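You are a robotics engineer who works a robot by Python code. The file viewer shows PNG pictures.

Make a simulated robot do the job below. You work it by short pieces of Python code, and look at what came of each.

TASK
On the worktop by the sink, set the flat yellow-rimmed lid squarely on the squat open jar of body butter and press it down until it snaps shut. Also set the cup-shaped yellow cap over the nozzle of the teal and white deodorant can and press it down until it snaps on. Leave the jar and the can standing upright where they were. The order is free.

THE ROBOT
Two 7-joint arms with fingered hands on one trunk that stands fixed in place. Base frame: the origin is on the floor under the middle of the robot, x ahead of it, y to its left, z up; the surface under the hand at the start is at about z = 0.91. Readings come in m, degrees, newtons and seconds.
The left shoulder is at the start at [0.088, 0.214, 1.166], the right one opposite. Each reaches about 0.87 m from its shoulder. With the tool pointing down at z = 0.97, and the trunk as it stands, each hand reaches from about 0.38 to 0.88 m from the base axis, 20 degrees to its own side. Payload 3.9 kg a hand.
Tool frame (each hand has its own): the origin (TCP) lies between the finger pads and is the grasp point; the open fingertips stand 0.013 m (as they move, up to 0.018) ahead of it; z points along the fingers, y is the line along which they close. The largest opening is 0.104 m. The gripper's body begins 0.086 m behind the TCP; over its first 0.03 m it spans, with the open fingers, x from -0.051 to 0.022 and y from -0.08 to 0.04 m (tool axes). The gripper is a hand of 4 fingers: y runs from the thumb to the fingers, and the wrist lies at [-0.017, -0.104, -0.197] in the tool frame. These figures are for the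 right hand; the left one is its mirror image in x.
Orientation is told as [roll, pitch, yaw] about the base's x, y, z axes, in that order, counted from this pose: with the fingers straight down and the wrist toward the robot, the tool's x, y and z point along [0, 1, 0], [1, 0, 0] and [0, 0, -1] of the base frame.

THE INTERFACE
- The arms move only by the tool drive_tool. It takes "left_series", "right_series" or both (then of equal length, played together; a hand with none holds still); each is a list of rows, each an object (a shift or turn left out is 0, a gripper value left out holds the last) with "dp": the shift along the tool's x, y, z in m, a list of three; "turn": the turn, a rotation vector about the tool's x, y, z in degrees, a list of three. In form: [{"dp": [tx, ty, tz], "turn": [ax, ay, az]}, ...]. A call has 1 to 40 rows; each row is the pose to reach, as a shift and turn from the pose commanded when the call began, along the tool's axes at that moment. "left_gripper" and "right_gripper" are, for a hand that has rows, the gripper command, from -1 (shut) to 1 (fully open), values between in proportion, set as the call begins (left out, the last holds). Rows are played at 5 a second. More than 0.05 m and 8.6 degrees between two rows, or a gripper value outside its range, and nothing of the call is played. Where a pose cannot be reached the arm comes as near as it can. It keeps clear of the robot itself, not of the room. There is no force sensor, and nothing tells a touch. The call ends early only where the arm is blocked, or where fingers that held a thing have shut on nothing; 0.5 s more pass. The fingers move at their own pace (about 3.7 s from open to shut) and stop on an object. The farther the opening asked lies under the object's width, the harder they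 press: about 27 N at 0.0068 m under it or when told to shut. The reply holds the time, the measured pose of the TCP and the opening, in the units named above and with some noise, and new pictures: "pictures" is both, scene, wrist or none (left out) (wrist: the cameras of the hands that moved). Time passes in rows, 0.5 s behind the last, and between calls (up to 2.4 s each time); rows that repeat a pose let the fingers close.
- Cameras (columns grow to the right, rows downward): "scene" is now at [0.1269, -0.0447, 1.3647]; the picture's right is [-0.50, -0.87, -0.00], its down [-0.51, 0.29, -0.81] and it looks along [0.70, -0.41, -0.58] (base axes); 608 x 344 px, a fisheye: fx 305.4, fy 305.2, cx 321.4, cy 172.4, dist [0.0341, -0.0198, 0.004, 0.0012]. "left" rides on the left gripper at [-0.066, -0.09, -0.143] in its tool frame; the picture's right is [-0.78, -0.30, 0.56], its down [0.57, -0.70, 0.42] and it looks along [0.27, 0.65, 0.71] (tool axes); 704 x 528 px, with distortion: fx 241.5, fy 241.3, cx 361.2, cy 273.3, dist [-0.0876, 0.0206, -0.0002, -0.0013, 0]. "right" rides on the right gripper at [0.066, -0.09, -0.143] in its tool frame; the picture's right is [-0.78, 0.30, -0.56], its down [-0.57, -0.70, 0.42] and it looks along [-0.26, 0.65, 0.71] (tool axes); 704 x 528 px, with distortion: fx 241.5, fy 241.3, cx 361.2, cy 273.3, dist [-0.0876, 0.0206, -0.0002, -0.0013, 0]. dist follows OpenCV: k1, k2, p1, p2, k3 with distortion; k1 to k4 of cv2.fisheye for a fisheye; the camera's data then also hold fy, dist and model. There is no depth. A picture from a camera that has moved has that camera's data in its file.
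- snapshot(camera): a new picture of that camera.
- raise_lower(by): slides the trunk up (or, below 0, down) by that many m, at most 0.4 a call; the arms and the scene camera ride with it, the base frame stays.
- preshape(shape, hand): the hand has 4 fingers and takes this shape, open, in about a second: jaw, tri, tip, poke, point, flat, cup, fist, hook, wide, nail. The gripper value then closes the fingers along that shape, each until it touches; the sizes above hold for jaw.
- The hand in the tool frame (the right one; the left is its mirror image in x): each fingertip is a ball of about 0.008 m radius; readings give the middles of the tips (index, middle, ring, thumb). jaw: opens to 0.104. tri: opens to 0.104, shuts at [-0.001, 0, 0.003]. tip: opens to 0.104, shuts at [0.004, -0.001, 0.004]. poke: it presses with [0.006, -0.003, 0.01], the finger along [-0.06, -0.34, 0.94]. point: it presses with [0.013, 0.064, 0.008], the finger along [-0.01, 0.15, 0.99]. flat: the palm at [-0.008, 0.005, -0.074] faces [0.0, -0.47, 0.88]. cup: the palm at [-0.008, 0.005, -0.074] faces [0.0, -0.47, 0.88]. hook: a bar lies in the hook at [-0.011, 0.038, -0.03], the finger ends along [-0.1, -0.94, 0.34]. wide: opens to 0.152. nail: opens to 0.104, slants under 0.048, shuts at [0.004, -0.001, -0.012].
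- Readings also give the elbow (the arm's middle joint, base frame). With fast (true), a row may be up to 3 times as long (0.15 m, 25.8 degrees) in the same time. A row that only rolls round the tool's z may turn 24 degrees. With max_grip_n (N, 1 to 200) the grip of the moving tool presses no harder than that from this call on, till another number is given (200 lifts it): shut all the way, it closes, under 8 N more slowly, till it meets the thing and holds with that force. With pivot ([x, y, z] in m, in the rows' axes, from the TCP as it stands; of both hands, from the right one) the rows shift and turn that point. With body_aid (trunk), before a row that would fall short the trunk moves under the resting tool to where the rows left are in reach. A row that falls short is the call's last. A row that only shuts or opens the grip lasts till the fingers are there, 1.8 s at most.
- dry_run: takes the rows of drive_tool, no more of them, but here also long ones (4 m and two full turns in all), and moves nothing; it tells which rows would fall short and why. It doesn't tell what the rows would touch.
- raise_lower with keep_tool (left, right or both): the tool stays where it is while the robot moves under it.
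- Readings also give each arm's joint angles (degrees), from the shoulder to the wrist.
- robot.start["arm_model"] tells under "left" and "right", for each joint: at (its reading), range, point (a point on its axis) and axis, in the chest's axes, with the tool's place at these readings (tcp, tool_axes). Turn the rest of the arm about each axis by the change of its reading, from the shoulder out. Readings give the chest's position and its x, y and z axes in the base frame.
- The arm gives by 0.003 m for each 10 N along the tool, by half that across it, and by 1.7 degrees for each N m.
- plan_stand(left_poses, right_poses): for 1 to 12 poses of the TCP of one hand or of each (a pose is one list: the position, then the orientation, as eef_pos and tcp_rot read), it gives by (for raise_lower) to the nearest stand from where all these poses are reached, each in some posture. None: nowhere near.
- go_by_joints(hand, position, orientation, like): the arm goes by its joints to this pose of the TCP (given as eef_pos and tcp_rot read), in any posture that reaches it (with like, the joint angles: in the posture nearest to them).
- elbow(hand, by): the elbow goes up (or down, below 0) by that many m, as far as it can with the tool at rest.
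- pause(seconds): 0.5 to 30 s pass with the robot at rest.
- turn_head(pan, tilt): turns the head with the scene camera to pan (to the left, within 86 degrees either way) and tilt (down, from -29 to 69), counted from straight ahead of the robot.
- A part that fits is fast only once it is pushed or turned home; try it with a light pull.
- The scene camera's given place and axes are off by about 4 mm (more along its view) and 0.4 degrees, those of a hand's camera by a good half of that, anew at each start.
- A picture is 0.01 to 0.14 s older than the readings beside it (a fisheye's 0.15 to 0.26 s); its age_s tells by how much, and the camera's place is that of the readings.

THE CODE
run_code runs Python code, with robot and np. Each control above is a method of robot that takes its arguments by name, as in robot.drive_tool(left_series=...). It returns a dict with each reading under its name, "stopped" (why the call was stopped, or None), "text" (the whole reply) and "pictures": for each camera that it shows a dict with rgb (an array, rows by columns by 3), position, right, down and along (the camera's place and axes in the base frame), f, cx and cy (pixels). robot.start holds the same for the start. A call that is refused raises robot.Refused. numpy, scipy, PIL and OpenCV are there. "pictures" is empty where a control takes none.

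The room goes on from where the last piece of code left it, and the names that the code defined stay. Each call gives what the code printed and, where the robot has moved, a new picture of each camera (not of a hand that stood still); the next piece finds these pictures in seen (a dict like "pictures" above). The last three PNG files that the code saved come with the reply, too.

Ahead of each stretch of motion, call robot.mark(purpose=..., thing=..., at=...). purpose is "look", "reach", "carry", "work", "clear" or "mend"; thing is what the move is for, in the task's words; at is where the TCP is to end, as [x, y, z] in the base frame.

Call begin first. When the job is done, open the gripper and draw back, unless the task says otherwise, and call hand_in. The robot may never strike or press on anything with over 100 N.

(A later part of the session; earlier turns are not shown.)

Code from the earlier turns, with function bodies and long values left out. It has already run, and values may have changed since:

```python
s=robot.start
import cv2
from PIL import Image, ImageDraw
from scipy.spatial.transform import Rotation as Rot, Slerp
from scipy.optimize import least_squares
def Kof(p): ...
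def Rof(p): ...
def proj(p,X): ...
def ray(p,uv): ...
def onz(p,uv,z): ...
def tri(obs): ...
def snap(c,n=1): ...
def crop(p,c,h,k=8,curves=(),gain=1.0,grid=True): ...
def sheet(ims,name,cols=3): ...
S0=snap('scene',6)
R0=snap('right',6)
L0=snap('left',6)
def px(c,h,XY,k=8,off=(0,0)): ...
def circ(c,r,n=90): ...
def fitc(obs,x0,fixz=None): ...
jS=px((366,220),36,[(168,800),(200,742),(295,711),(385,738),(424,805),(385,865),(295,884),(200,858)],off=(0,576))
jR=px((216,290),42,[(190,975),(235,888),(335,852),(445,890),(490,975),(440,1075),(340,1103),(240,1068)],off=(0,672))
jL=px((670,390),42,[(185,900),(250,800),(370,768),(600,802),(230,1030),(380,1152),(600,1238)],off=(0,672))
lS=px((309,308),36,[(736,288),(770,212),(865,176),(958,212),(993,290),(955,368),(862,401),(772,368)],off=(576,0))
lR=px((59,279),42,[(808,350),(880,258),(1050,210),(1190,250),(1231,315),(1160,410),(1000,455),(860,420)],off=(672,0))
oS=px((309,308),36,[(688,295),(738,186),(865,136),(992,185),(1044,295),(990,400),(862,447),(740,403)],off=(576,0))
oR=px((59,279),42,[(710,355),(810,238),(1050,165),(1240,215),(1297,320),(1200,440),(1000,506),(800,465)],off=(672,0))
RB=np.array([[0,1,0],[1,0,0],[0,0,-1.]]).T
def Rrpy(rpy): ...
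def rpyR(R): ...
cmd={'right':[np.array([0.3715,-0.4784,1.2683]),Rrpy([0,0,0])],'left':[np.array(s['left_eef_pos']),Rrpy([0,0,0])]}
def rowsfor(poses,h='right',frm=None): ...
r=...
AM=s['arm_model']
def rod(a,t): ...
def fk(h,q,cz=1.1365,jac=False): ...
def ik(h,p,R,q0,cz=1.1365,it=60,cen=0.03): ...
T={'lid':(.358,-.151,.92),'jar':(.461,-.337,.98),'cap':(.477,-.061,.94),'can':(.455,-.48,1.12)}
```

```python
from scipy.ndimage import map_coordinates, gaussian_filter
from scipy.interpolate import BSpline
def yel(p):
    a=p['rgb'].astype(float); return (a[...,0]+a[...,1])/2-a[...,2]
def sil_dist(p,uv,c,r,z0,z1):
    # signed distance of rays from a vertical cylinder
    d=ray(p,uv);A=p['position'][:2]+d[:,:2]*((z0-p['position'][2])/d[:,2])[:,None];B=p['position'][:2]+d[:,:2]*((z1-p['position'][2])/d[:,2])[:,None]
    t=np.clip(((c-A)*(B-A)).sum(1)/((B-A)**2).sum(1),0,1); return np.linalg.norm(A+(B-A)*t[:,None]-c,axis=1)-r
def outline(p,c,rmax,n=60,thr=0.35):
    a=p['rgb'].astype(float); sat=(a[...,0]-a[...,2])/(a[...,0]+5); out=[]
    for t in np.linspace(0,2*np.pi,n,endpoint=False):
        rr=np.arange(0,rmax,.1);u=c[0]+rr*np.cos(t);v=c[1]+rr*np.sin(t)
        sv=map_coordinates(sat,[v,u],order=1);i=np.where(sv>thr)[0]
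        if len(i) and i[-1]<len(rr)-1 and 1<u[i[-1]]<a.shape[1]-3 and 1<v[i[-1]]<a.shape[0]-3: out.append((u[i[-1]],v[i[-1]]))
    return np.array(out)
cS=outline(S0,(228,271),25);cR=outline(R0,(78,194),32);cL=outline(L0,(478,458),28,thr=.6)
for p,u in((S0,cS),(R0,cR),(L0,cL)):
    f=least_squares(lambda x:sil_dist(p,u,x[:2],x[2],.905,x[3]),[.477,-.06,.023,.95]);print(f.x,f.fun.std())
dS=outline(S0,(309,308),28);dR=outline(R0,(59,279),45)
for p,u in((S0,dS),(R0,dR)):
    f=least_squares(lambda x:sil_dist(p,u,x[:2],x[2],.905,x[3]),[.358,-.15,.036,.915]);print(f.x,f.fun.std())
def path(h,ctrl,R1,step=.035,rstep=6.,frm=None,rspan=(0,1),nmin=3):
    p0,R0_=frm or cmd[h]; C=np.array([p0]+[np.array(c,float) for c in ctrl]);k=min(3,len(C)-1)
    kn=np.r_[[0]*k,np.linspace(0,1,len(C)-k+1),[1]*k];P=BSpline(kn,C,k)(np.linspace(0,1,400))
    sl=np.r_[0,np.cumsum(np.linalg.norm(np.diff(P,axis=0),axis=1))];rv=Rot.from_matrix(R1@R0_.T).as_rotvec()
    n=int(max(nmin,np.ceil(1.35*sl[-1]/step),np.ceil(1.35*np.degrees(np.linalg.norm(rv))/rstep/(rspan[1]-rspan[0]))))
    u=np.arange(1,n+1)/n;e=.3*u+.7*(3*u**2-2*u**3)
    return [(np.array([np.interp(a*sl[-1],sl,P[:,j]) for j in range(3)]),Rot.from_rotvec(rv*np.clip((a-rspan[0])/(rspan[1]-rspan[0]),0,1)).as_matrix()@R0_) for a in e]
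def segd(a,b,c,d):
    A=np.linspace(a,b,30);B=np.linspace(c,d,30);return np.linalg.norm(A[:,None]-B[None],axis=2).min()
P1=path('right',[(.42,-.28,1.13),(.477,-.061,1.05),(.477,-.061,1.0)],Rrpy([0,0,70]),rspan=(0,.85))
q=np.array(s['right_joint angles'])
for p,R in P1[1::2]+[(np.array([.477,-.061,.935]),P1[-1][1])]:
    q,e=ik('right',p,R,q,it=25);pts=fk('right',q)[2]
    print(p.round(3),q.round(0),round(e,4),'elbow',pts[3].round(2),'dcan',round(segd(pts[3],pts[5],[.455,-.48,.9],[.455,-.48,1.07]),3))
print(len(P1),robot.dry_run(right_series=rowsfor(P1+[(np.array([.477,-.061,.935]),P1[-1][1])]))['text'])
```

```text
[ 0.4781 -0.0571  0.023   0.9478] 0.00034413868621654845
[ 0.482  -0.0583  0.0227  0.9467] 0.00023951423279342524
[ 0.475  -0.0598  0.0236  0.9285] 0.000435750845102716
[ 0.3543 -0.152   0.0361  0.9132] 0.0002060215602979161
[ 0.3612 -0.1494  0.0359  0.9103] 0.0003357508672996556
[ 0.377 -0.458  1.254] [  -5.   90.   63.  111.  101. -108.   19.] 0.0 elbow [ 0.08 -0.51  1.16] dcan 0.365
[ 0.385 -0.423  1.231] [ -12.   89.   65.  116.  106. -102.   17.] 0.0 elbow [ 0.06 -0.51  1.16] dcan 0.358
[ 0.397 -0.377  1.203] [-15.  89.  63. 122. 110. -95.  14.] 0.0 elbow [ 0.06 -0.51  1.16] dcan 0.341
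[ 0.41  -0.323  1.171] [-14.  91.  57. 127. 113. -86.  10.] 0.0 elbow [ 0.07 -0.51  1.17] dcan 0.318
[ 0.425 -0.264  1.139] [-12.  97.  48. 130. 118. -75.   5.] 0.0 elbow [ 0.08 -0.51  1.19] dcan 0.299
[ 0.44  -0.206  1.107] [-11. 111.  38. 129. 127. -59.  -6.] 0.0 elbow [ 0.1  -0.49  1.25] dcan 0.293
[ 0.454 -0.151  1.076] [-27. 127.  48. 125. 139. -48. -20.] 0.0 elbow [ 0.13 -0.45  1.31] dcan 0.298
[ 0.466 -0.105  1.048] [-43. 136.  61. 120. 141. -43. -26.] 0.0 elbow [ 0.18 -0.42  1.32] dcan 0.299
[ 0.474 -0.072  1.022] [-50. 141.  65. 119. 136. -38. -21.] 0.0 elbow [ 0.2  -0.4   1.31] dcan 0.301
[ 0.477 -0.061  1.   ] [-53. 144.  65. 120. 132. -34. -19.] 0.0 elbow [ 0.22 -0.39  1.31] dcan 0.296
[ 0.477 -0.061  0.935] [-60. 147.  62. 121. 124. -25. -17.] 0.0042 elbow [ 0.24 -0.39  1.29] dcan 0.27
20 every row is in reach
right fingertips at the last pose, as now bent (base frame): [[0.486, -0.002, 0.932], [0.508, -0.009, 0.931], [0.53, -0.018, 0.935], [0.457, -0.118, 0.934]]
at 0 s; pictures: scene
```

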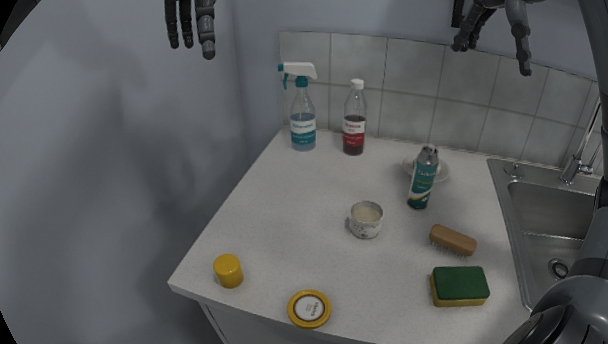

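```python
log=[]
def show(r,h):
    print('stopped',r['stopped'],'t',r['t'],'chest',r['chest position'])
    for k in('eef_pos','tcp_rot','finger_gap','fingertips','joint angles','elbow'): print(' ',k,r[h+'_'+k])
def go(h,poses,grip=None,**kw):
    a={h+'_series':rowsfor(poses,h)}
    if grip is not None: a[h+'_gripper']=grip
    r=robot.drive_tool(**a,**kw); cmd[h]=[np.array(poses[-1][0],float),poses[-1][1]]; log.append(r); show(r,h)
    print('  err mm',((np.array(r[h+'_eef_pos'])-cmd[h][0])*1000).round(1))
    extra={k:v for k,v in r.items() if k not in s}
    if extra: print(extra)
    return r
def gv(w): return -1+2*w/.104
P1=path('right',[(.42,-.28,1.13),(.477,-.059,1.04),(.477,-.059,.99)],Rrpy([0,0,70]),rspan=(0,.85))
R70=Rrpy([0,0,70]);R45=Rrpy([0,0,45])
t=robot.dry_run(right_series=rowsfor(P1+[((.477,-.059,.935),R70),((.477,-.06,1.0),R70),((.47,-.3,1.12),R45),((.455,-.48,1.13),R45),((.455,-.48,1.05),R45)]))['text'];print(t)
if t.startswith('every'):
    robot.mark(purpose='reach',thing='cup-shaped yellow cap',at=[.477,-.059,.94])
    r=robot.preshape(shape='tri',hand='right');show(r,'right')
    r1=go('right',P1,grip=gv(.074))
    S1=snap('scene',6);R1=snap('right',6);L1=snap('left',4)
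```

```text
every row is in reach
right fingertips at the last pose, as now bent (base frame): [[0.488, -0.43, 1.047], [0.505, -0.446, 1.046], [0.522, -0.464, 1.05], [0.413, -0.523, 1.049]]
stopped None t 0.9 chest [0.0, -0.0, 1.1365]
  eef_pos [0.3715, -0.4783, 1.268]
  tcp_rot [0.1, 0.0, -0.1]
  finger_gap 0.1039
  fingertips [[0.0118, 0.0589, 0.0028], [-0.0113, 0.0604, 0.0042], [-0.0304, -0.0074, -0.0509], [-0.0005, -0.06, -0.0002]]
  joint angles [8.2, 88.2, 54.7, 107.8, 95.2, -115.2, 19.4]
  elbow [0.102, -0.5131, 1.1559]
stopped None t 5.7 chest [0.0001, -0.0001, 1.1364]
  eef_pos [0.4761, -0.0602, 0.9898]
  tcp_rot [0.2, 0.3, 70.0]
  finger_gap 0.0741
  fingertips [[0.0107, 0.0439, 0.0039], [-0.0112, 0.0455, 0.0043], [-0.0302, -0.0072, -0.0533], [0.0, -0.0457, 0.0027]]
  joint angles [51.2, 64.4, -38.1, 129.8, 88.0, -68.8, 1.3]
  elbow [0.2648, -0.4433, 1.0972]
  err mm [-0.9 -1.2 -0.2]
{"right joints allow a turn about the tool's z of": [150.0, -180.0]}
at 6 s; pictures: scene, right
```

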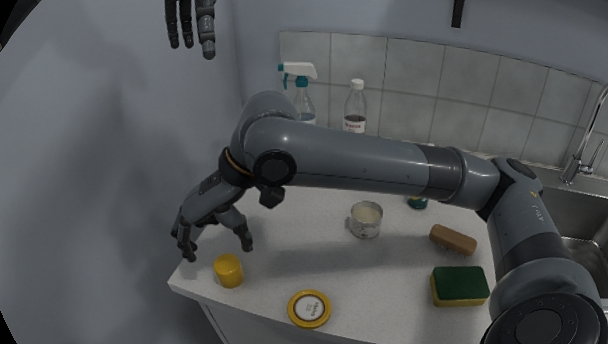

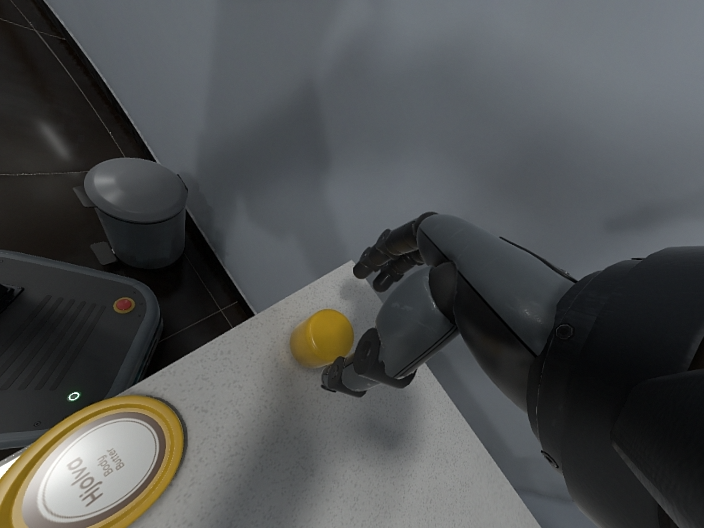

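```python
def pose(r,h): return np.array(r[h+'_eef_pos']),Rrpy(r[h+'_tcp_rot'])
def tips(r,h):
    p,R=pose(r,h);return p+np.array(r[h+'_fingertips'])@R.T
def ball(p,X,r=.008):
    d=X-p['position'];d/=np.linalg.norm(d);a=np.cross(d,[0,0,1.]);a/=np.linalg.norm(a);b=np.cross(d,a);t=np.linspace(0,6.28,30)
    return proj(p,X+r*(np.outer(np.cos(t),a)+np.outer(np.sin(t),b)))
for p,n in((S0,'scene'),(S1,'scene'),(R0,'right'),(R1,'right'),(L0,'left'),(L1,'left')): p['cam']=n
cR1=outline(R1,(322,338),42,thr=.4)
sheet([crop(R1,(335,325),80,6,[(ball(R1,X),'lime') for X in tips(r1,'right')]+[(cR1,'red')],gain=1.4),crop(S1,(217,250),48,10,[(ball(S1,X),'lime') for X in tips(r1,'right')],gain=1.6)],'a.png')
crop(R1,(100,440),100,6).save('b.png')
Image.fromarray(L1['rgb'].astype(np.uint8)).save('c.png')
```

```text
at 6 s; pictures: a.png, b.png, c.png
```

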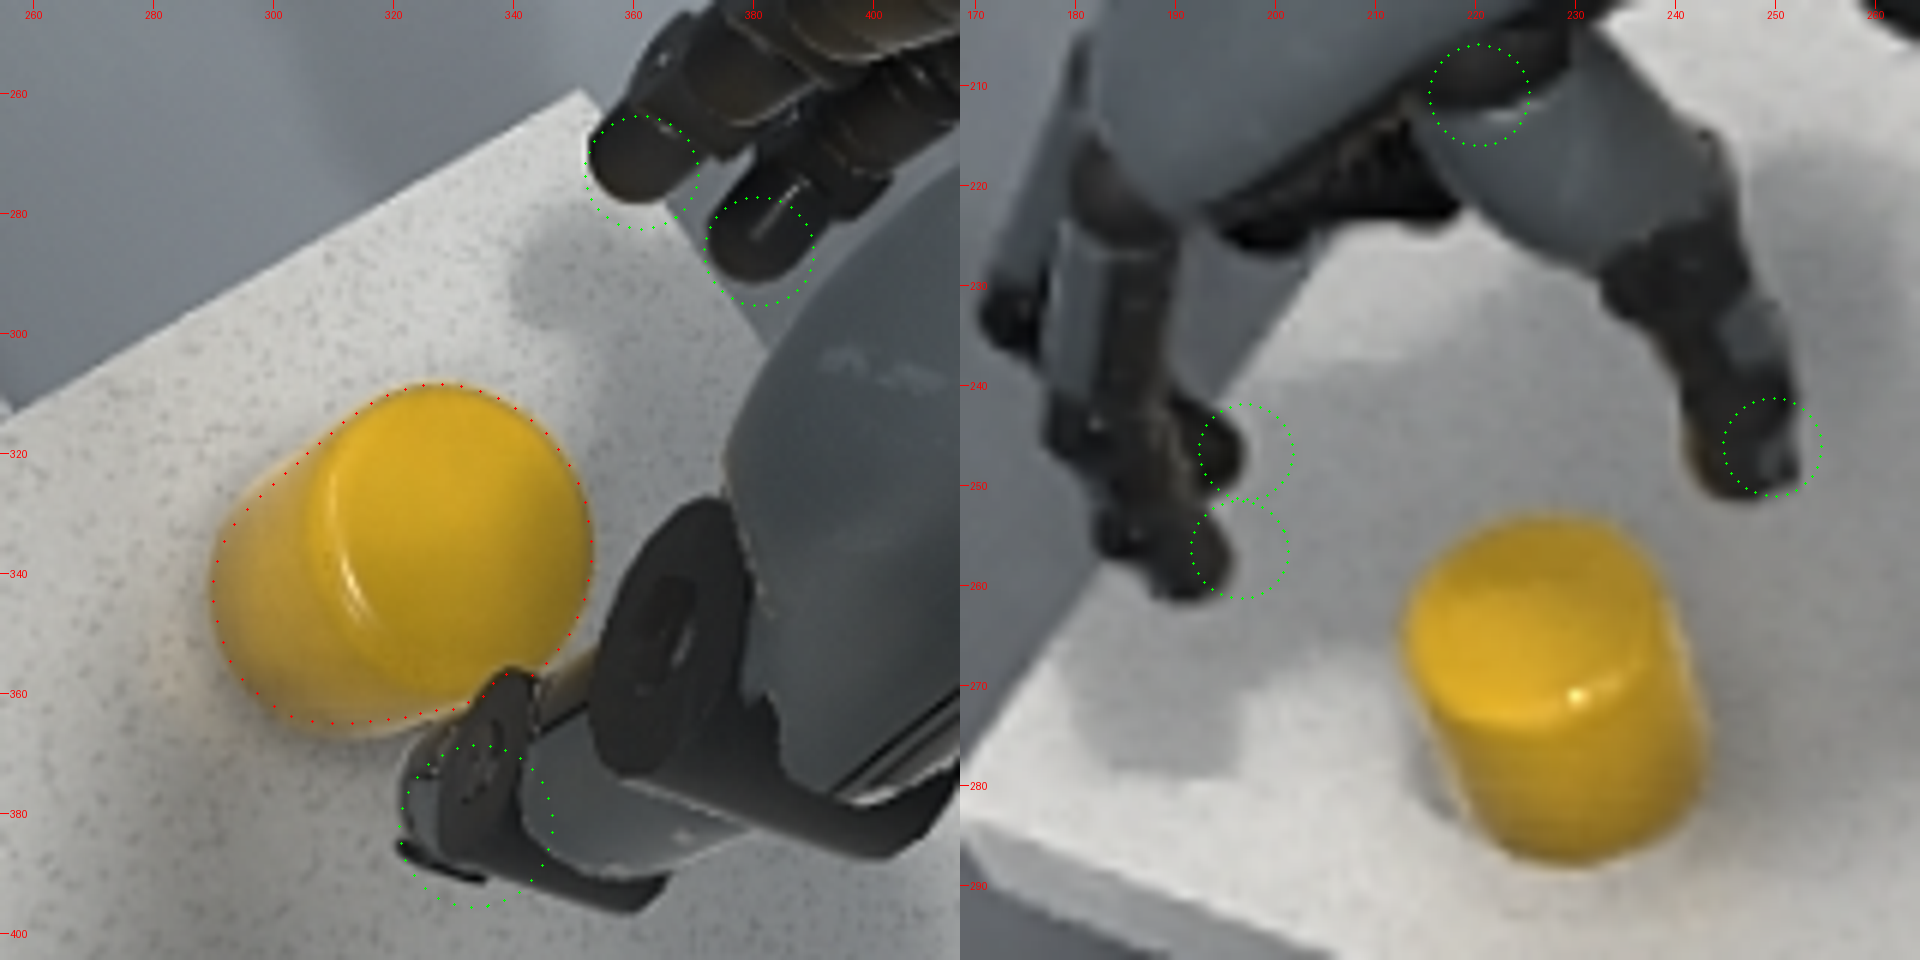

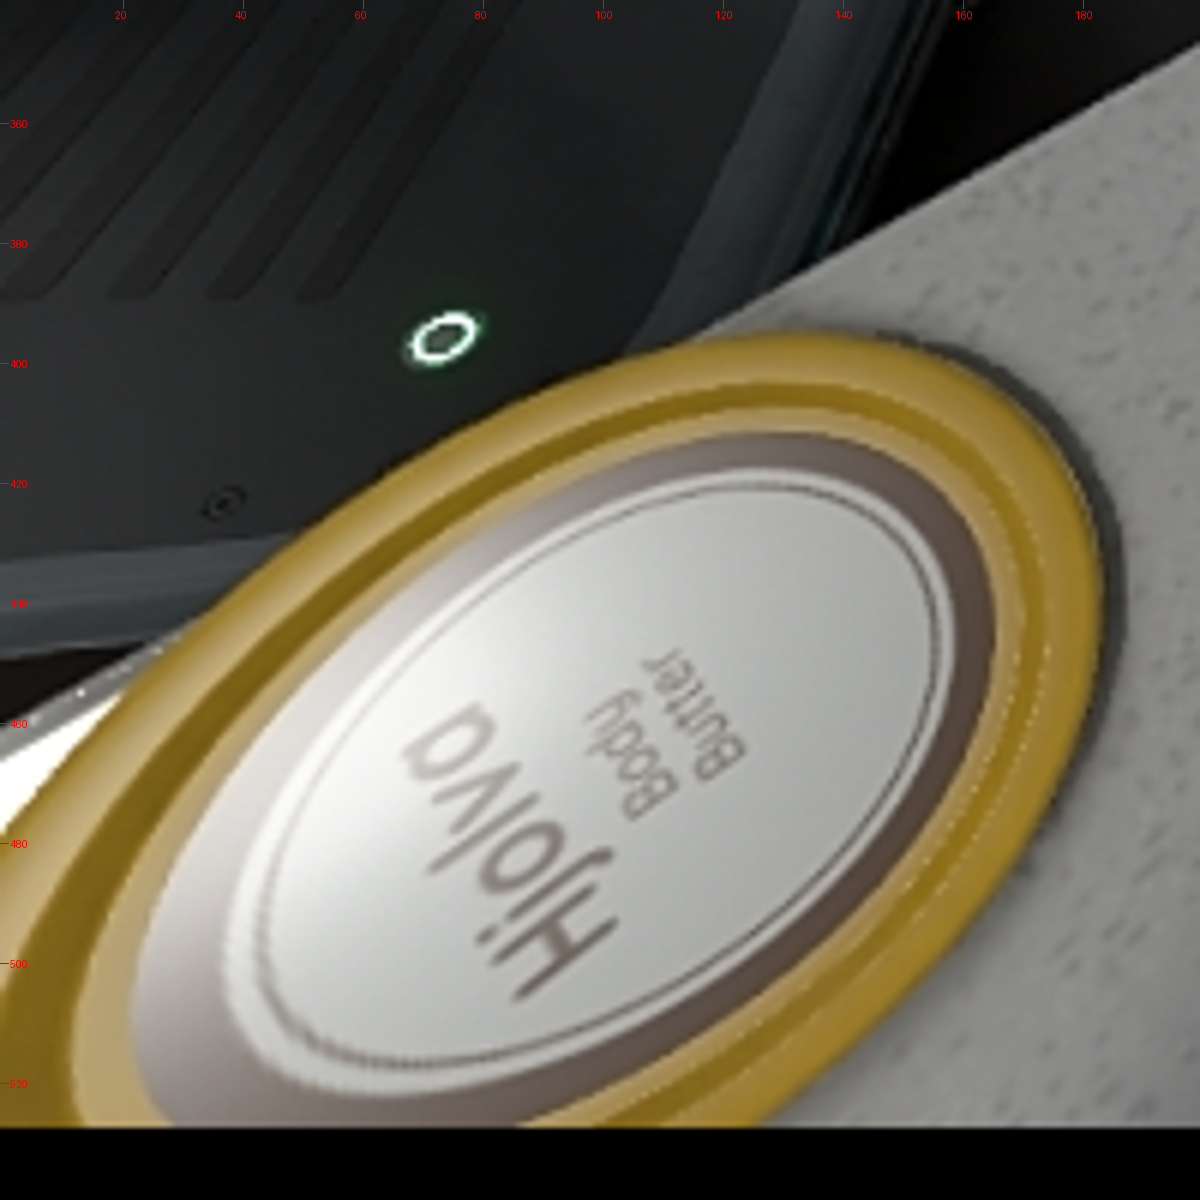

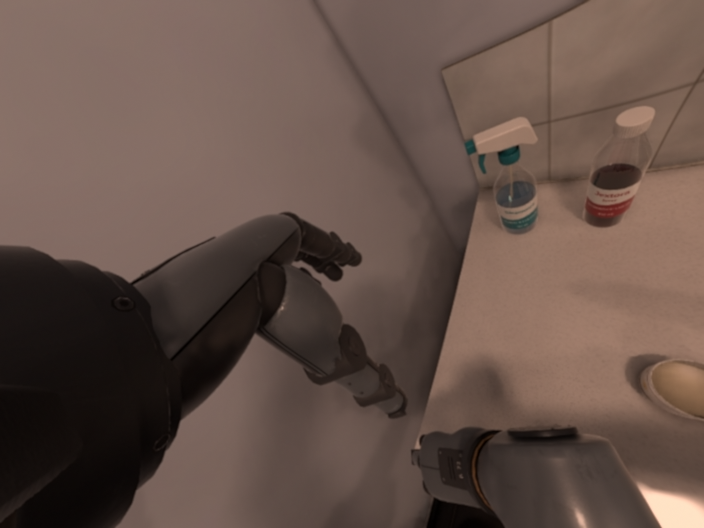

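```python
def lum(p): return p['rgb'].astype(float)@[.3,.59,.11]
def snapedge(img,uv,nrm,w=3,sign=0,ming=2,sg=.6):
    g=gaussian_filter(img,sg);rr=np.arange(-w,w+.01,.1);out=[]
    for q,n in zip(uv,nrm):
        if not(w+1<q[0]<img.shape[1]-w-2 and w+1<q[1]<img.shape[0]-w-2): continue
        f=lambda r: map_coordinates(g,[q[1]+r*n[1],q[0]+r*n[0]],order=1)
        d=(f(rr+.7)-f(rr-.7))/1.4;d=np.abs(d) if sign==0 else d*sign;i=d.argmax()
        if 2<i<len(rr)-3 and d[i]>ming:
            m=(np.abs(rr-rr[i])<1.2);ww=np.clip(d[m]-.6*d[i],0,None);out.append(q+n*(rr[m]*ww).sum()/ww.sum())
    return np.array(out).reshape(-1,2)
def normals(uv):
    t=np.roll(uv,-1,0)-np.roll(uv,1,0);n=np.c_[t[:,1],-t[:,0]];n/=np.linalg.norm(n,axis=1)[:,None]
    return n*np.sign(((uv-uv.mean(0))*n).sum())
def snapcirc(p,img,c,r,sign=0,w=2.5,n=48,ming=2):
    uv=proj(p,circ(c,r,n));return snapedge(img,uv,normals(uv),w,sign,ming)
def snapline(p,a,b,z=.905,n=14,w=3):
    X=onz(p,[a,b],z);uv=proj(p,np.linspace(X[0],X[1],n));t=np.gradient(uv,axis=0);nn=np.c_[t[:,1],-t[:,0]];nn/=np.linalg.norm(nn,axis=1)[:,None]
    return snapedge(lum(p),uv,nn,w)
lR1=px((100,440),100,[(955,640),(760,467),(222,950),(385,1095),(500,560),(750,945)])
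x,_=fitc([(R1,lR1)],[.36,-.15,.91,.02],fixz=.912);print(x,_)
lab={}
lab['R1']=snapcirc(R1,lum(R1),[x[0],x[1],.912],x[3],-1)
for n,p,u in(('S0',S0,lS),('R0',R0,lR)):
    y,_=fitc([(p,u)],[.36,-.15,.91,.02],fixz=.912);lab[n]=snapcirc(p,lum(p),[y[0],y[1],.912],.0235,-1);print(fitc([(p,lab[n])],y,fixz=.912))
front=[(S0,snapline(S0,(172,284),(280,316),w=2)),(S0,snapline(S0,(325,331),(385,341),w=2,n=6)),(R0,snapline(R0,(36.5,155),(30,260))),(R0,snapline(R0,(25.5,305),(4,480))),(L0,snapline(L0,(418,456),(530,521))),(R1,snapline(R1,(345,263),(130,387)))]
side=[(S0,snapline(S0,(171,277),(270,142))),(R0,snapline(R0,(45,149.5),(295,184))),(L0,snapline(L0,(415,448),(472,215))),(R1,snapline(R1,(430,366),(534,520)))]
def hull(p,c,r,z0,z1,n=60):
    uv=np.r_[proj(p,circ([c[0],c[1],z0],r,120)),proj(p,circ([c[0],c[1],z1],r,120))]
    H=cv2.convexHull(uv.astype(np.float32)).reshape(-1,2).astype(float);H=np.r_[H,H[:1]];sl=np.r_[0,np.cumsum(np.linalg.norm(np.diff(H,axis=0),axis=1))];t=np.linspace(0,sl[-1],n,endpoint=False)
    return np.c_[np.interp(t,sl,H[:,0]),np.interp(t,sl,H[:,1])]
capo=[]
for p,u in((S0,cS),(R0,cR),(L0,cL),(R1,cR1)):
    f=least_squares(lambda x:sil_dist(p,u,x[:2],x[2],.905,x[3]),[.477,-.06,.023,.95],loss='soft_l1',f_scale=.0005).x
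    uv=hull(p,f[:2],f[2],.905,f[3]);capo.append((p,snapedge(p['rgb'][...,2].astype(float),uv,normals(uv),3,1)))
x,_=fitc([(R0,jR)],[.46,-.33,.96,.03],fixz=.96);jR2=snapcirc(R0,lum(R0),[x[0],x[1],.96],x[3],1,w=1.6)
x,_=fitc([(L0,jL)],[.46,-.33,.96,.03],fixz=.96);jL2=snapcirc(L0,lum(L0),[x[0],x[1],.96],x[3],1,w=1.6)
x,_=fitc([(S0,jS)],[.46,-.33,.96,.03],fixz=.96);jS2=snapcirc(S0,lum(S0),[x[0],x[1],.96],x[3],1,w=1.6)
OFF={c:np.zeros(6) for c in('scene','right','left')}
def cor(p,o=None):
    o=OFF[p['cam']] if o is None else o;R=Rof(p);q=dict(p);q['position']=p['position']+o[:3]@R
    R2=Rot.from_rotvec(o[3:]).as_matrix()@R;q['right'],q['down'],q['along']=R2;return q
SIG={'scene':np.r_[.003,.003,.005,[np.radians(.35)]*3],'right':np.r_[.002,.002,.003,[np.radians(.2)]*3]};SIG['left']=SIG['right']
PAR=dict(zt=.907,capx=.477,capy=-.059,capr=.023,capz=.95,lidx=.358,lidy=-.15,labz=.913,labr=.0235,jx=.46,jy=-.337,jz=.96,jr=.031,fa=-.78,fd=.33,sa=.78,sd=.4)
def fcirc(c,u,x,y,z,r): return np.linalg.norm(onz(c,u,z)[:,:2]-[x,y],axis=1)-r
def fline(c,u,a,d,z): return onz(c,u,z)[:,:2]@[np.cos(a),np.sin(a)]-d
OB=[]
for p,u in capo: OB.append(('cap',p,u,lambda c,u,P:sil_dist(c,u,np.array([P['capx'],P['capy']]),P['capr'],P['zt'],P['capz'])))
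for n,p in(('S0',S0),('R0',R0),('R1',R1)): OB.append(('lab',p,lab[n],lambda c,u,P:fcirc(c,u,P['lidx'],P['lidy'],P['labz'],P['labr'])))
for p,u in((S0,jS2),(R0,jR2),(L0,jL2)): OB.append(('jar',p,u,lambda c,u,P:fcirc(c,u,P['jx'],P['jy'],P['jz'],P['jr'])))
for p,u in front: OB.append(('front',p,u,lambda c,u,P:fline(c,u,P['fa'],P['fd'],P['zt'])))
for p,u in side: OB.append(('side',p,u,lambda c,u,P:fline(c,u,P['sa'],P['sd'],P['zt'])))
def bundle(verbose=True):
    keys=list(PAR);cams=list(OFF);pics=list({id(o[1]):o[1] for o in OB}.values());ns=np.r_[[.0003]*3,[np.radians(.05)]*3]
    x0=np.r_[[PAR[k] for k in keys],np.concatenate([OFF[c] for c in cams]),np.zeros(6*len(pics))];nk=len(keys)
    def f(x,rep=False):
        P=dict(zip(keys,x));O={c:x[nk+6*i:nk+6*i+6] for i,c in enumerate(cams)};E=x[nk+18:].reshape(-1,6)
        C={id(p):cor(p,O[p['cam']]+E[i]) for i,p in enumerate(pics)};res=[O[c]/SIG[c] for c in cams]+[(E/ns).ravel()]
        for n,p,u,fn in OB:
            e=fn(C[id(p)],u,P);z=e/.0004;res.append(np.sign(z)*np.sqrt(np.log1p(z*z))*np.sqrt(min(1,12/len(e))))
            if rep: print(n,p['cam'],len(e),'mean %.2f sd %.2f'%(np.mean(e)*1e3,np.std(e)*1e3))
        return np.concatenate(res)
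    so=least_squares(f,x0,x_scale=.001,max_nfev=60)
    if verbose: f(so.x,True)
    sd=np.sqrt(np.diag(np.linalg.pinv(so.jac.T@so.jac)))
    for i,k in enumerate(keys): PAR[k]=so.x[i]
    for i,c in enumerate(cams): OFF[c]=so.x[nk+6*i:nk+6*i+6];print(c,(OFF[c][:3]*1e3).round(1),np.degrees(OFF[c][3:]).round(2))
    print(', '.join(f'{k} {PAR[k]:.4f}({sd[i]*1e3:.1f})' for i,k in enumerate(keys)))
for o,k in((front,'f'),(side,'s')):
    x=least_squares(lambda x:np.concatenate([fline(p,u,x[0],x[1],.907) for p,u in o]),[PAR[k+'a'],PAR[k+'d']]).x;PAR[k+'a'],PAR[k+'d']=x
bundle()
```

```text
[ 0.3355 -0.1368  0.91    0.0169] 0.0007760834723399375
(array([ 0.3544, -0.152 ,  1.9285,  0.0222]), np.float64(0.0001408101096864561))
(array([ 0.361 , -0.1504,  0.91  ,  0.0223]), np.float64(0.00023099711121249964))
cap scene 60 mean -0.05 sd 0.44
cap right 59 mean 0.02 sd 0.39
cap left 59 mean -0.51 sd 1.03
cap right 57 mean 0.07 sd 0.48
lab scene 48 mean -0.24 sd 0.21
lab right 48 mean 0.28 sd 0.26
lab right 11 mean 4.77 sd 10.37
jar scene 40 mean 0.07 sd 0.91
jar right 48 mean -0.13 sd 0.51
jar left 24 mean -0.07 sd 0.24
front scene 5 mean 0.19 sd 0.16
front scene 1 mean 0.12 sd 0.00
front right 14 mean 0.03 sd 0.09
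front right 14 mean -0.02 sd 0.05
front left 12 mean -0.15 sd 0.27
front right 14 mean -0.01 sd 0.08
side scene 14 mean 0.02 sd 0.12
side right 14 mean 0.02 sd 0.35
side left 14 mean -0.02 sd 0.16
side right 14 mean 0.01 sd 0.19
scene [-1.6 -0.1 11.7] [ 0.18 -0.16  0.23]
right [ 1.5  1.3 -2.7] [0.12 0.06 0.26]
left [-1.3  1.5  0.3] [-0.14  0.07 -0.13]
zt 0.9067(2.4), capx 0.4768(1.3), capy -0.0614(1.2), capr 0.0227(0.2), capz 0.9483(2.3), lidx 0.3559(0.9), lidy -0.1539(0.8), labz 0.9152(2.3), labr 0.0219(0.1), jx 0.4598(1.2), jy -0.3374(0.9), jz 0.9589(2.3), jr 0.0308(0.1), fa -0.7839(2.3), fd 0.3277(0.7), sa 0.7885(2.3), sd 0.4044(2.1)
at 6 s; pictures: none, as the robot has not moved
```

```python
lR1=px((100,440),100,[(955,640),(760,467),(222,950),(385,1095),(500,560),(750,945)],k=6)
x,_=fitc([(R1,lR1)],[.36,-.15,.91,.02],fixz=.914);print(x,_)
lab['R1']=snapcirc(R1,lum(R1),[x[0],x[1],.914],x[3],-1)
OB[6]=('lab',R1,lab['R1'],OB[6][3])
bundle()
def ov(p,c,h,k,cs,gain=1.3):
    q=cor(p);return crop(p,c,h,k,[(proj(q,circ(a,r,60)),col) for a,r,col in cs],gain=gain)
P=PAR
cs=[([P['capx'],P['capy'],P['zt']],P['capr'],'red'),([P['capx'],P['capy'],P['capz']],P['capr'],'blue'),([P['jx'],P['jy'],P['jz']],P['jr'],'red'),([P['jx'],P['jy'],P['zt']],.032,'blue'),([P['lidx'],P['lidy'],P['zt']],.0355,'red'),([P['lidx'],P['lidy'],P['zt']+.01],.0355,'blue')]
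sheet([ov(S0,(228,271),32,8,cs),ov(S0,(309,308),32,8,cs),ov(S0,(366,220),32,8,cs),ov(R1,(322,338),42,6,cs),ov(R0,(59,279),42,6,cs),ov(R0,(216,290),32,8,cs)],'a.png')
```

```text
[ 0.3546 -0.1511  0.9101  0.0223] 0.00021028449991168793
cap scene 60 mean -0.05 sd 0.42
cap right 59 mean -0.02 sd 0.38
cap left 59 mean -0.52 sd 1.02
cap right 57 mean -0.08 sd 0.46
lab scene 48 mean -0.48 sd 0.42
lab right 48 mean 0.02 sd 0.25
lab right 48 mean 0.14 sd 0.11
jar scene 40 mean 0.07 sd 0.91
jar right 48 mean -0.16 sd 0.51
jar left 24 mean -0.06 sd 0.24
front scene 5 mean 0.16 sd 0.16
front scene 1 mean 0.27 sd 0.00
front right 14 mean 0.05 sd 0.09
front right 14 mean -0.02 sd 0.05
front left 12 mean -0.17 sd 0.27
front right 14 mean -0.02 sd 0.07
side scene 14 mean 0.01 sd 0.12
side right 14 mean 0.05 sd 0.35
side left 14 mean -0.02 sd 0.16
side right 14 mean -0.01 sd 0.18
scene [-0.9 -1.1 12. ] [ 0.23 -0.15  0.28]
right [ 1.2  1.3 -2.6] [0.12 0.06 0.27]
left [-0.9  1.8 -0.3] [-0.14  0.04 -0.12]
zt 0.9080(2.4), capx 0.4759(1.3), capy -0.0622(1.1), capr 0.0226(0.1), capz 0.9495(2.3), lidx 0.3555(0.9), lidy -0.1547(0.8), labz 0.9170(2.3), labr 0.0221(0.1), jx 0.4589(1.2), jy -0.3374(0.9), jz 0.9604(2.2), jr 0.0307(0.1), fa -0.7837(2.3), fd 0.3279(0.7), sa 0.7885(2.3), sd 0.4029(2.0)
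at 6 s; pictures: a.png
```

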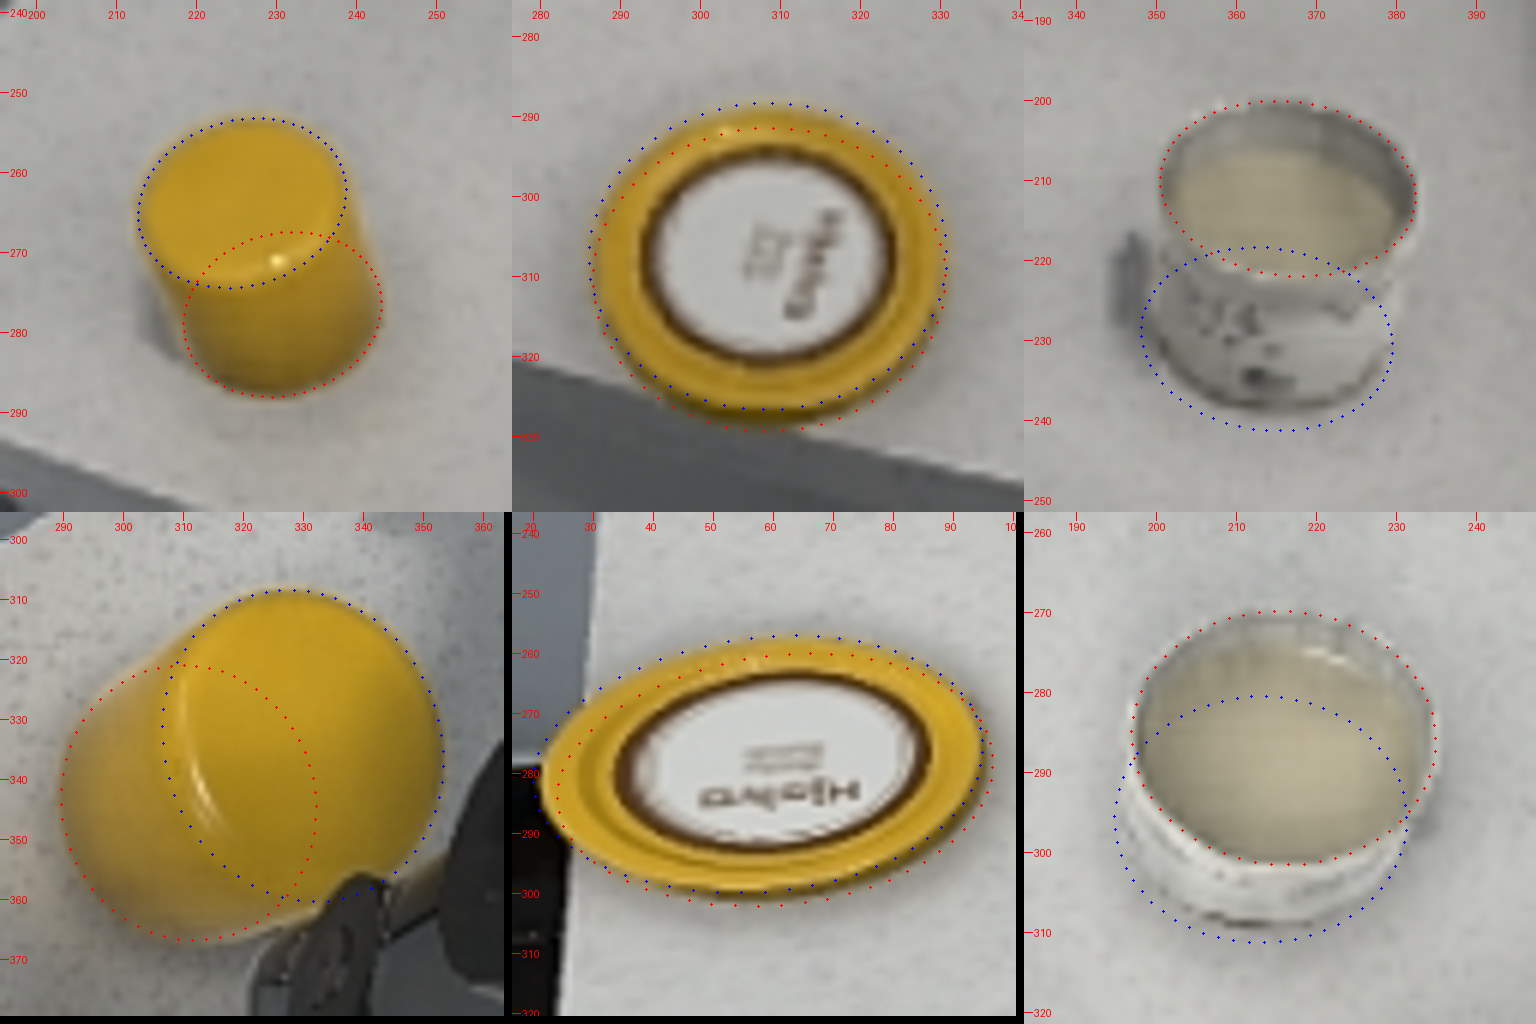

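```python
robot.mark(purpose='reach',thing='cup-shaped yellow cap',at=[.4765,-.061,.936])
r=go('right',path('right',[(.4765,-.061,.936)],R70,step=.016),grip=gv(.06))
r2=go('right',[tuple(cmd['right'])]*2,grip=-1,max_grip_n=25)
S2=snap('scene',6);R2=snap('right',6);S2['cam']='scene';R2['cam']='right'
sheet([ov(R2,(345,315),80,6,cs),ov(S2,(225,260),48,10,cs,1.6)],'a.png')
```

```text
stopped None t 7.0 chest [0.0002, 0.0001, 1.1364]
  eef_pos [0.4771, -0.0623, 0.936]
  tcp_rot [0.2, 0.3, 70.0]
  finger_gap 0.0598
  fingertips [[0.0105, 0.039, 0.0045], [-0.0107, 0.0377, 0.0041], [-0.0302, -0.0072, -0.0533], [-0.0002, -0.0402, 0.0021]]
  joint angles [45.8, 63.6, -42.3, 129.8, 81.4, -64.2, -0.8]
  elbow [0.2515, -0.4504, 1.0734]
  err mm [ 0.6 -1.3  0. ]
{"right joints allow a turn about the tool's z of": [150.0, -190.0]}
stopped None t 8.9 chest [0.0001, 0.0001, 1.1364]
  eef_pos [0.477, -0.0624, 0.9363]
  tcp_rot [0.2, 0.3, 70.0]
  finger_gap 0.0355
  fingertips [[0.0089, 0.0265, 0.0039], [-0.0108, 0.0251, 0.004], [-0.0301, -0.0073, -0.0617], [-0.0003, -0.0299, 0.0028]]
  joint angles [45.8, 63.7, -42.3, 129.8, 81.4, -64.2, -0.8]
  elbow [0.2515, -0.4504, 1.0734]
  err mm [ 0.5 -1.4  0.3]
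{"right joints allow a turn about the tool's z of": [150.0, -190.0]}
at 9 s; pictures: scene, right, a.png
```

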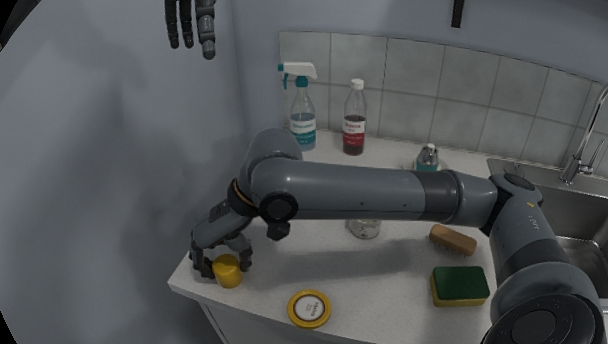

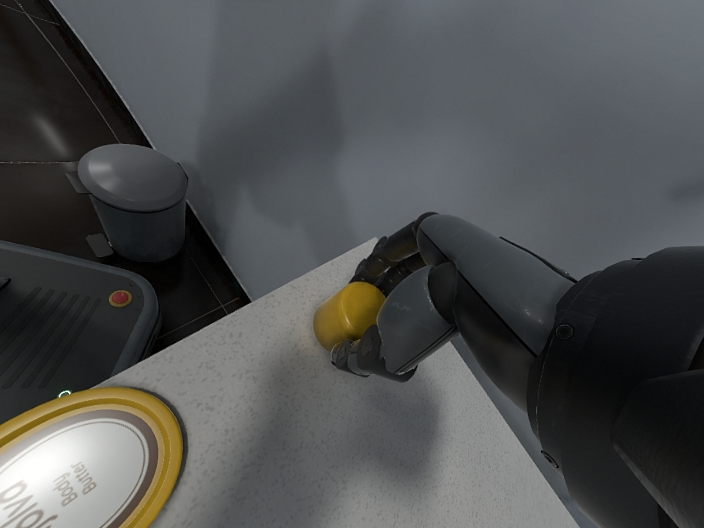

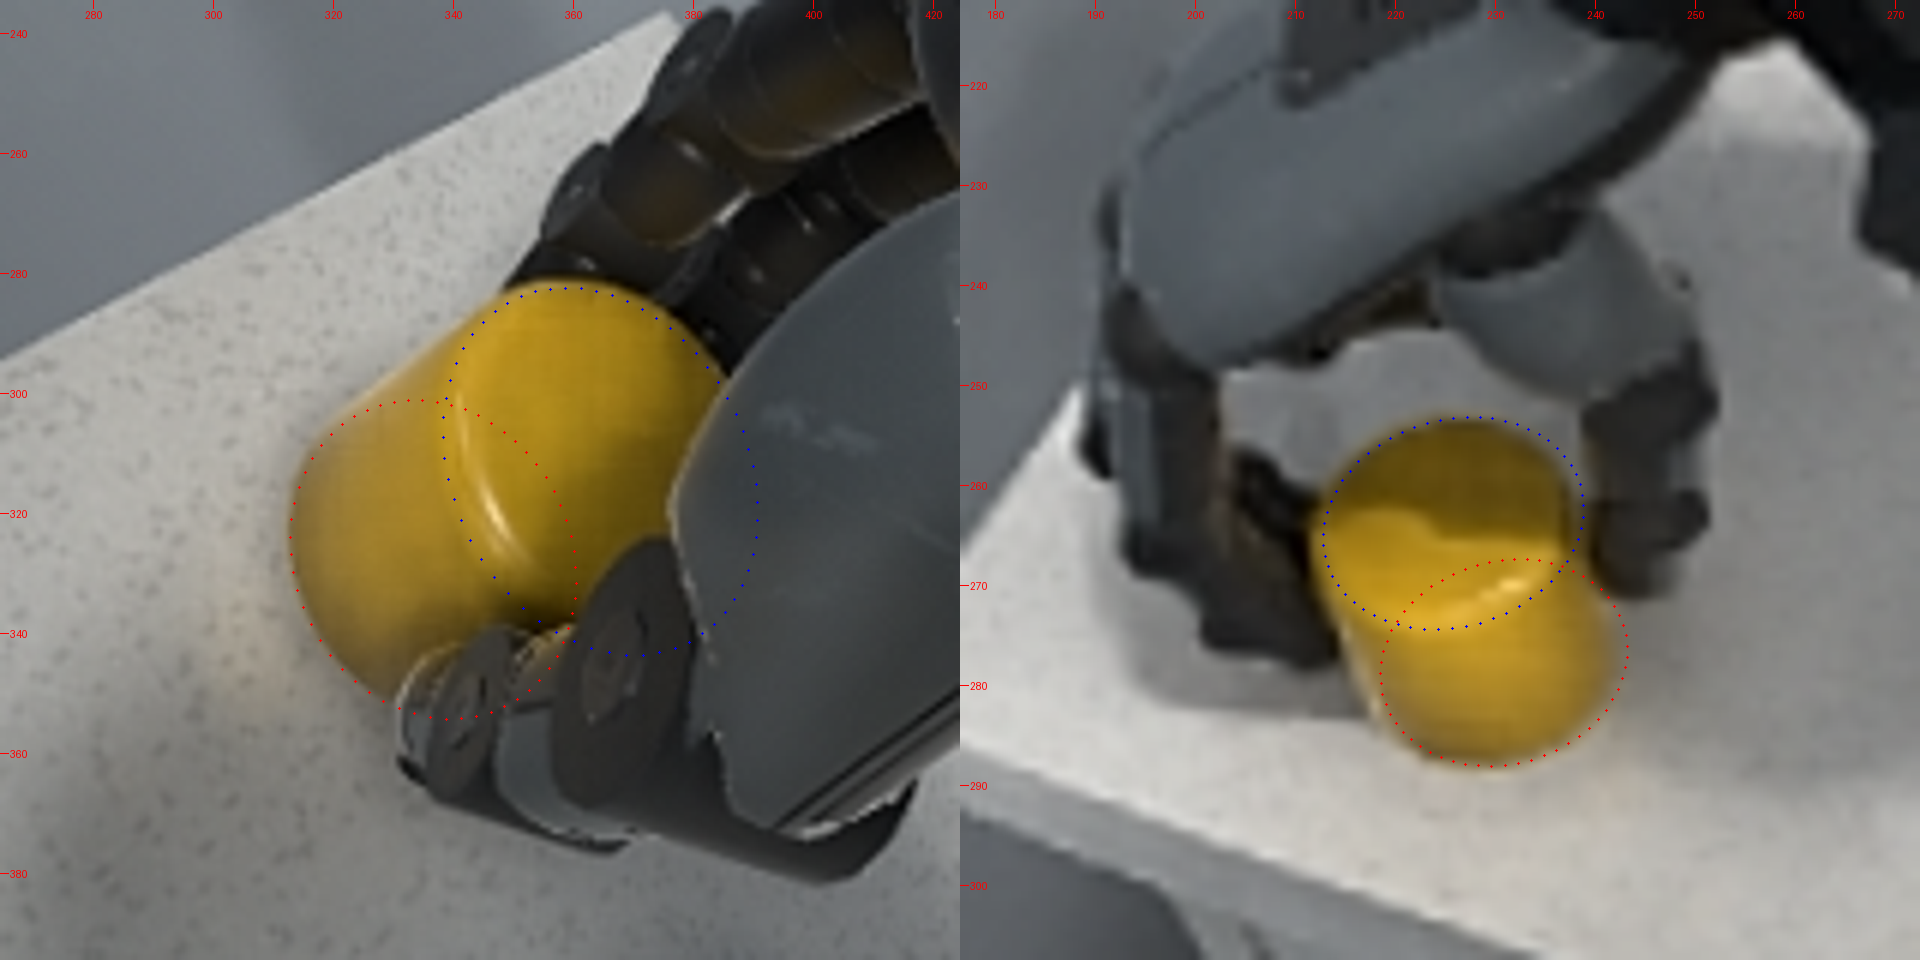

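```python
S0c,R0c=cor(S0),cor(R0)
print('hole',tri([(S0c,px((423,177),36,(927,648),off=(576,576))),(R0c,px((291,325),42,(1095,927),off=(672,672)))]))
print('nozzle top',tri([(S0c,px((423,177),36,(930,622),off=(576,576))),(R0c,px((291,325),42,(1137,908),off=(672,672)))]))
bS=px((423,177),36,[(737,1075),(770,1108),(820,1122),(870,1115),(892,1095)],off=(576,576));bR=px((291,325),42,[(830,1045),(823,1085),(840,1135),(880,1168),(925,1172)],off=(672,672))
print('base',fitc([(S0c,bS),(R0c,bR)],[.455,-.48,.908,.022],fixz=.909))
tS=px((423,177),36,[(815,725),(850,758),(900,775),(950,775),(982,755)],off=(576,576));tR=px((291,325),42,[(978,915),(975,965),(1000,1020),(1050,1055),(1095,1062)],off=(672,672))
x,_=fitc([(S0c,tS),(R0c,tR)],[.455,-.48,1.03,.022]);print('label top',x,_)
cc=[([x[0],x[1],z],r,col) for z,r,col in((.909,x[3],'red'),(x[2],x[3],'red'),(1.056,.0145,'lime'),(1.072,.007,'blue'))]
sheet([ov(S0,(423,177),40,10,cc,1.6),ov(R0,(291,325),40,10,cc)],'a.png')
uv=hull(cor(R2),[P['capx'],P['capy']+.001],P['capr'],P['zt'],P['capz']);u2=snapedge(R2['rgb'][...,0]-R2['rgb'][...,2],uv,normals(uv),3,-1);u2=u2[(u2[:,0]<328)|(u2[:,1]<295)]
uv=hull(cor(S2),[P['capx'],P['capy']+.001],P['capr'],P['zt'],P['capz']);us=snapedge(S2['rgb'][...,0]-S2['rgb'][...,2],uv,normals(uv),3,-1)
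for p,u in((R2,u2),(S2,us)):
    f=least_squares(lambda x:sil_dist(cor(p),u,x[:2],P['capr'],P['zt'],P['capz']),[.476,-.061]);print(f.x,f.fun.std(),(np.r_[f.x,P['zt']]-pose(r2,'right')[0])@pose(r2,'right')[1])
```

```text
hole (array([ 0.4529, -0.4791,  1.0594]), [array([-0.1, -0.1]), array([-0. ,  0.1])])
nozzle top (array([ 0.4586, -0.4843,  1.063 ]), [array([-0.5, -0.3]), array([-0.1,  0.7])])
base (array([ 0.4617, -0.4873,  0.9064,  0.0227]), np.float64(0.0022697713644314835))
label top [ 0.4594 -0.4842  1.0311  0.0229] 0.00016231445218544208
[ 0.4756 -0.061 ] 0.00026583908286499056 [0.0017 0.001  0.0283]
[ 0.4766 -0.06  ] 0.0005022944591613461 [0.001  0.0022 0.0282]
at 9 s; pictures: a.png
```

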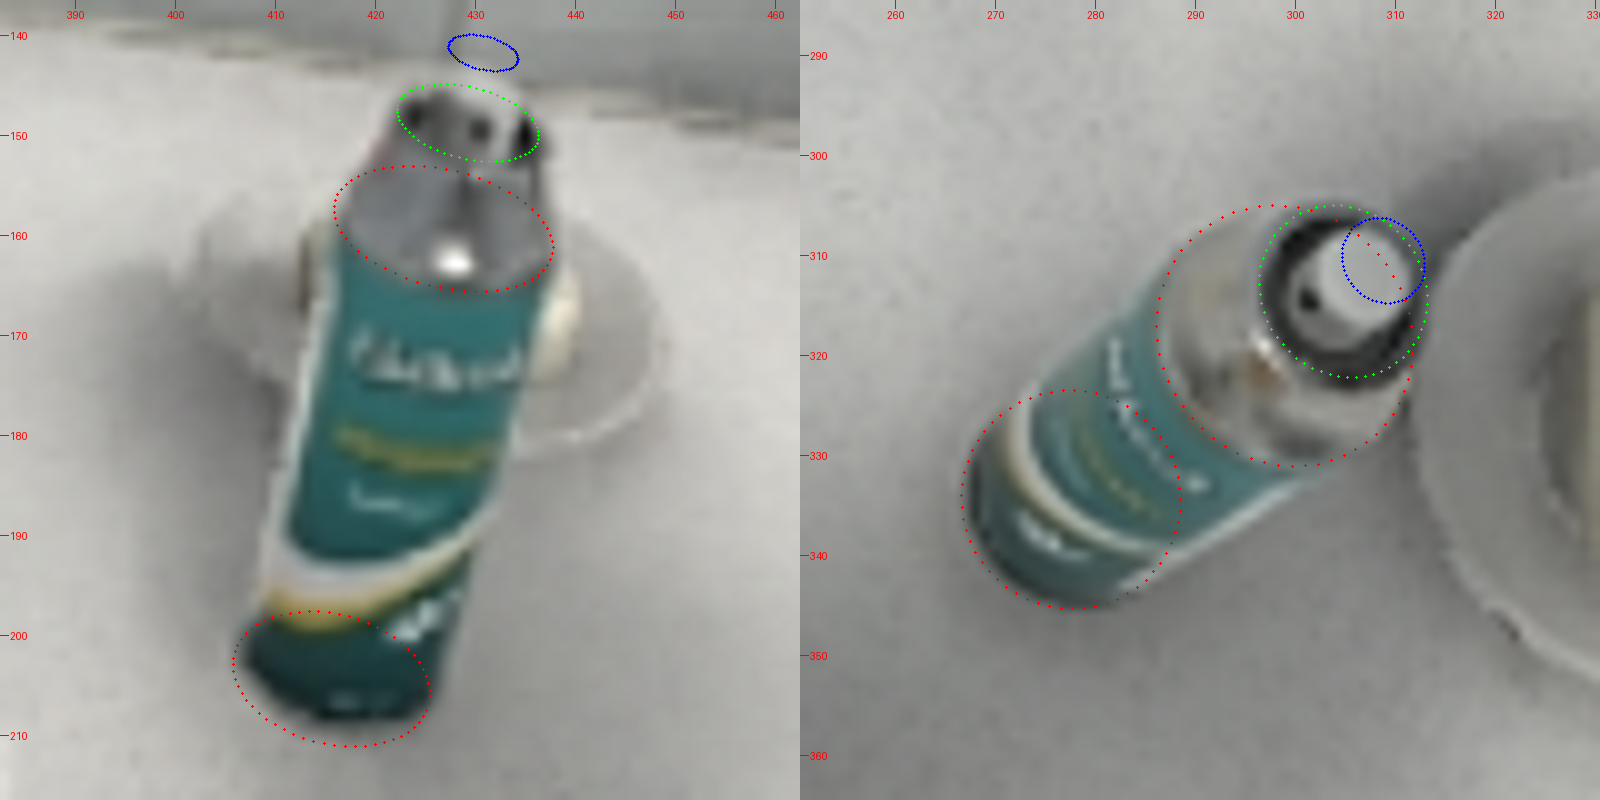

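```python
can=np.array([.4594,-.4842]);capT=np.array([.0015,.0012,.0283])
tgt=np.r_[can,1.082]-R45@capT
P2=path('right',[(.4765,-.061,1.04),(.468,-.28,1.12),(tgt[0],tgt[1],1.16),tgt],R45,rspan=(.1,.9))
for p,R in P2: print(p.round(3),end=' ')
t=robot.dry_run(right_series=rowsfor(P2+[(tgt-[0,0,.06],R45)]))['text'];print(t)
if t.startswith('every'):
    robot.mark(purpose='carry',thing='cup-shaped yellow cap',at=[float(tgt[0]),float(tgt[1]),1.065])
    r3=go('right',P2)
    S3=snap('scene',8);R3=snap('right',8);S3['cam']='scene';R3['cam']='right'
    p,R=pose(r3,'right')
    def capcs(r):
        p,R=pose(r,'right');return [(p+R@capT,P['capr'],'cyan'),(p+R@(capT-[0,0,.0415]),P['capr'],'cyan')]
    cc=[([can[0],can[1],z],r,col) for z,r,col in((.909,.0229,'red'),(1.0311,.0229,'red'),(1.055,.0145,'lime'),(1.064,.0075,'blue'))]
    sheet([ov(R3,(320,325),80,6,cc+capcs(r3)),ov(S3,(428,155),60,8,cc+capcs(r3),1.6)],'a.png')
```

```text
[ 0.476 -0.061  0.946] [ 0.476 -0.063  0.96 ] [ 0.476 -0.068  0.978] [ 0.476 -0.077  0.998] [ 0.475 -0.092  1.019] [ 0.475 -0.112  1.038] [ 0.474 -0.137  1.056] [ 0.472 -0.165  1.071] [ 0.471 -0.195  1.084] [ 0.47  -0.227  1.095] [ 0.469 -0.259  1.105] [ 0.467 -0.291  1.114] [ 0.466 -0.323  1.122] [ 0.465 -0.354  1.13 ] [ 0.464 -0.384  1.135] [ 0.463 -0.411  1.139] [ 0.462 -0.437  1.14 ] [ 0.461 -0.459  1.138] [ 0.46  -0.476  1.131] [ 0.46  -0.484  1.12 ] [ 0.46  -0.486  1.11 ] every row is in reach
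right fingertips at the last pose, as now bent (base frame): [[0.472, -0.461, 1.047], [0.485, -0.477, 1.047], [0.476, -0.513, 1.112], [0.439, -0.509, 1.048]]
stopped None t 13.7 chest [0.0001, -0.0003, 1.1357]
  eef_pos [0.4599, -0.4879, 1.1096]
  tcp_rot [0.1, 0.2, 45.0]
  finger_gap 0.0366
  fingertips [[0.0089, 0.0265, 0.0039], [-0.0108, 0.0251, 0.004], [-0.0296, -0.0041, -0.0637], [0.0006, -0.0298, 0.0037]]
  joint angles [-0.5, 87.7, 33.6, 95.6, 113.6, -93.1, -32.5]
  elbow [0.0951, -0.512, 1.1381]
  err mm [ 0.3 -1.8 -0.7]
{"right joints allow a turn about the tool's z of": [200.0, -50.0]}
at 14 s; pictures: scene, right, a.png
```

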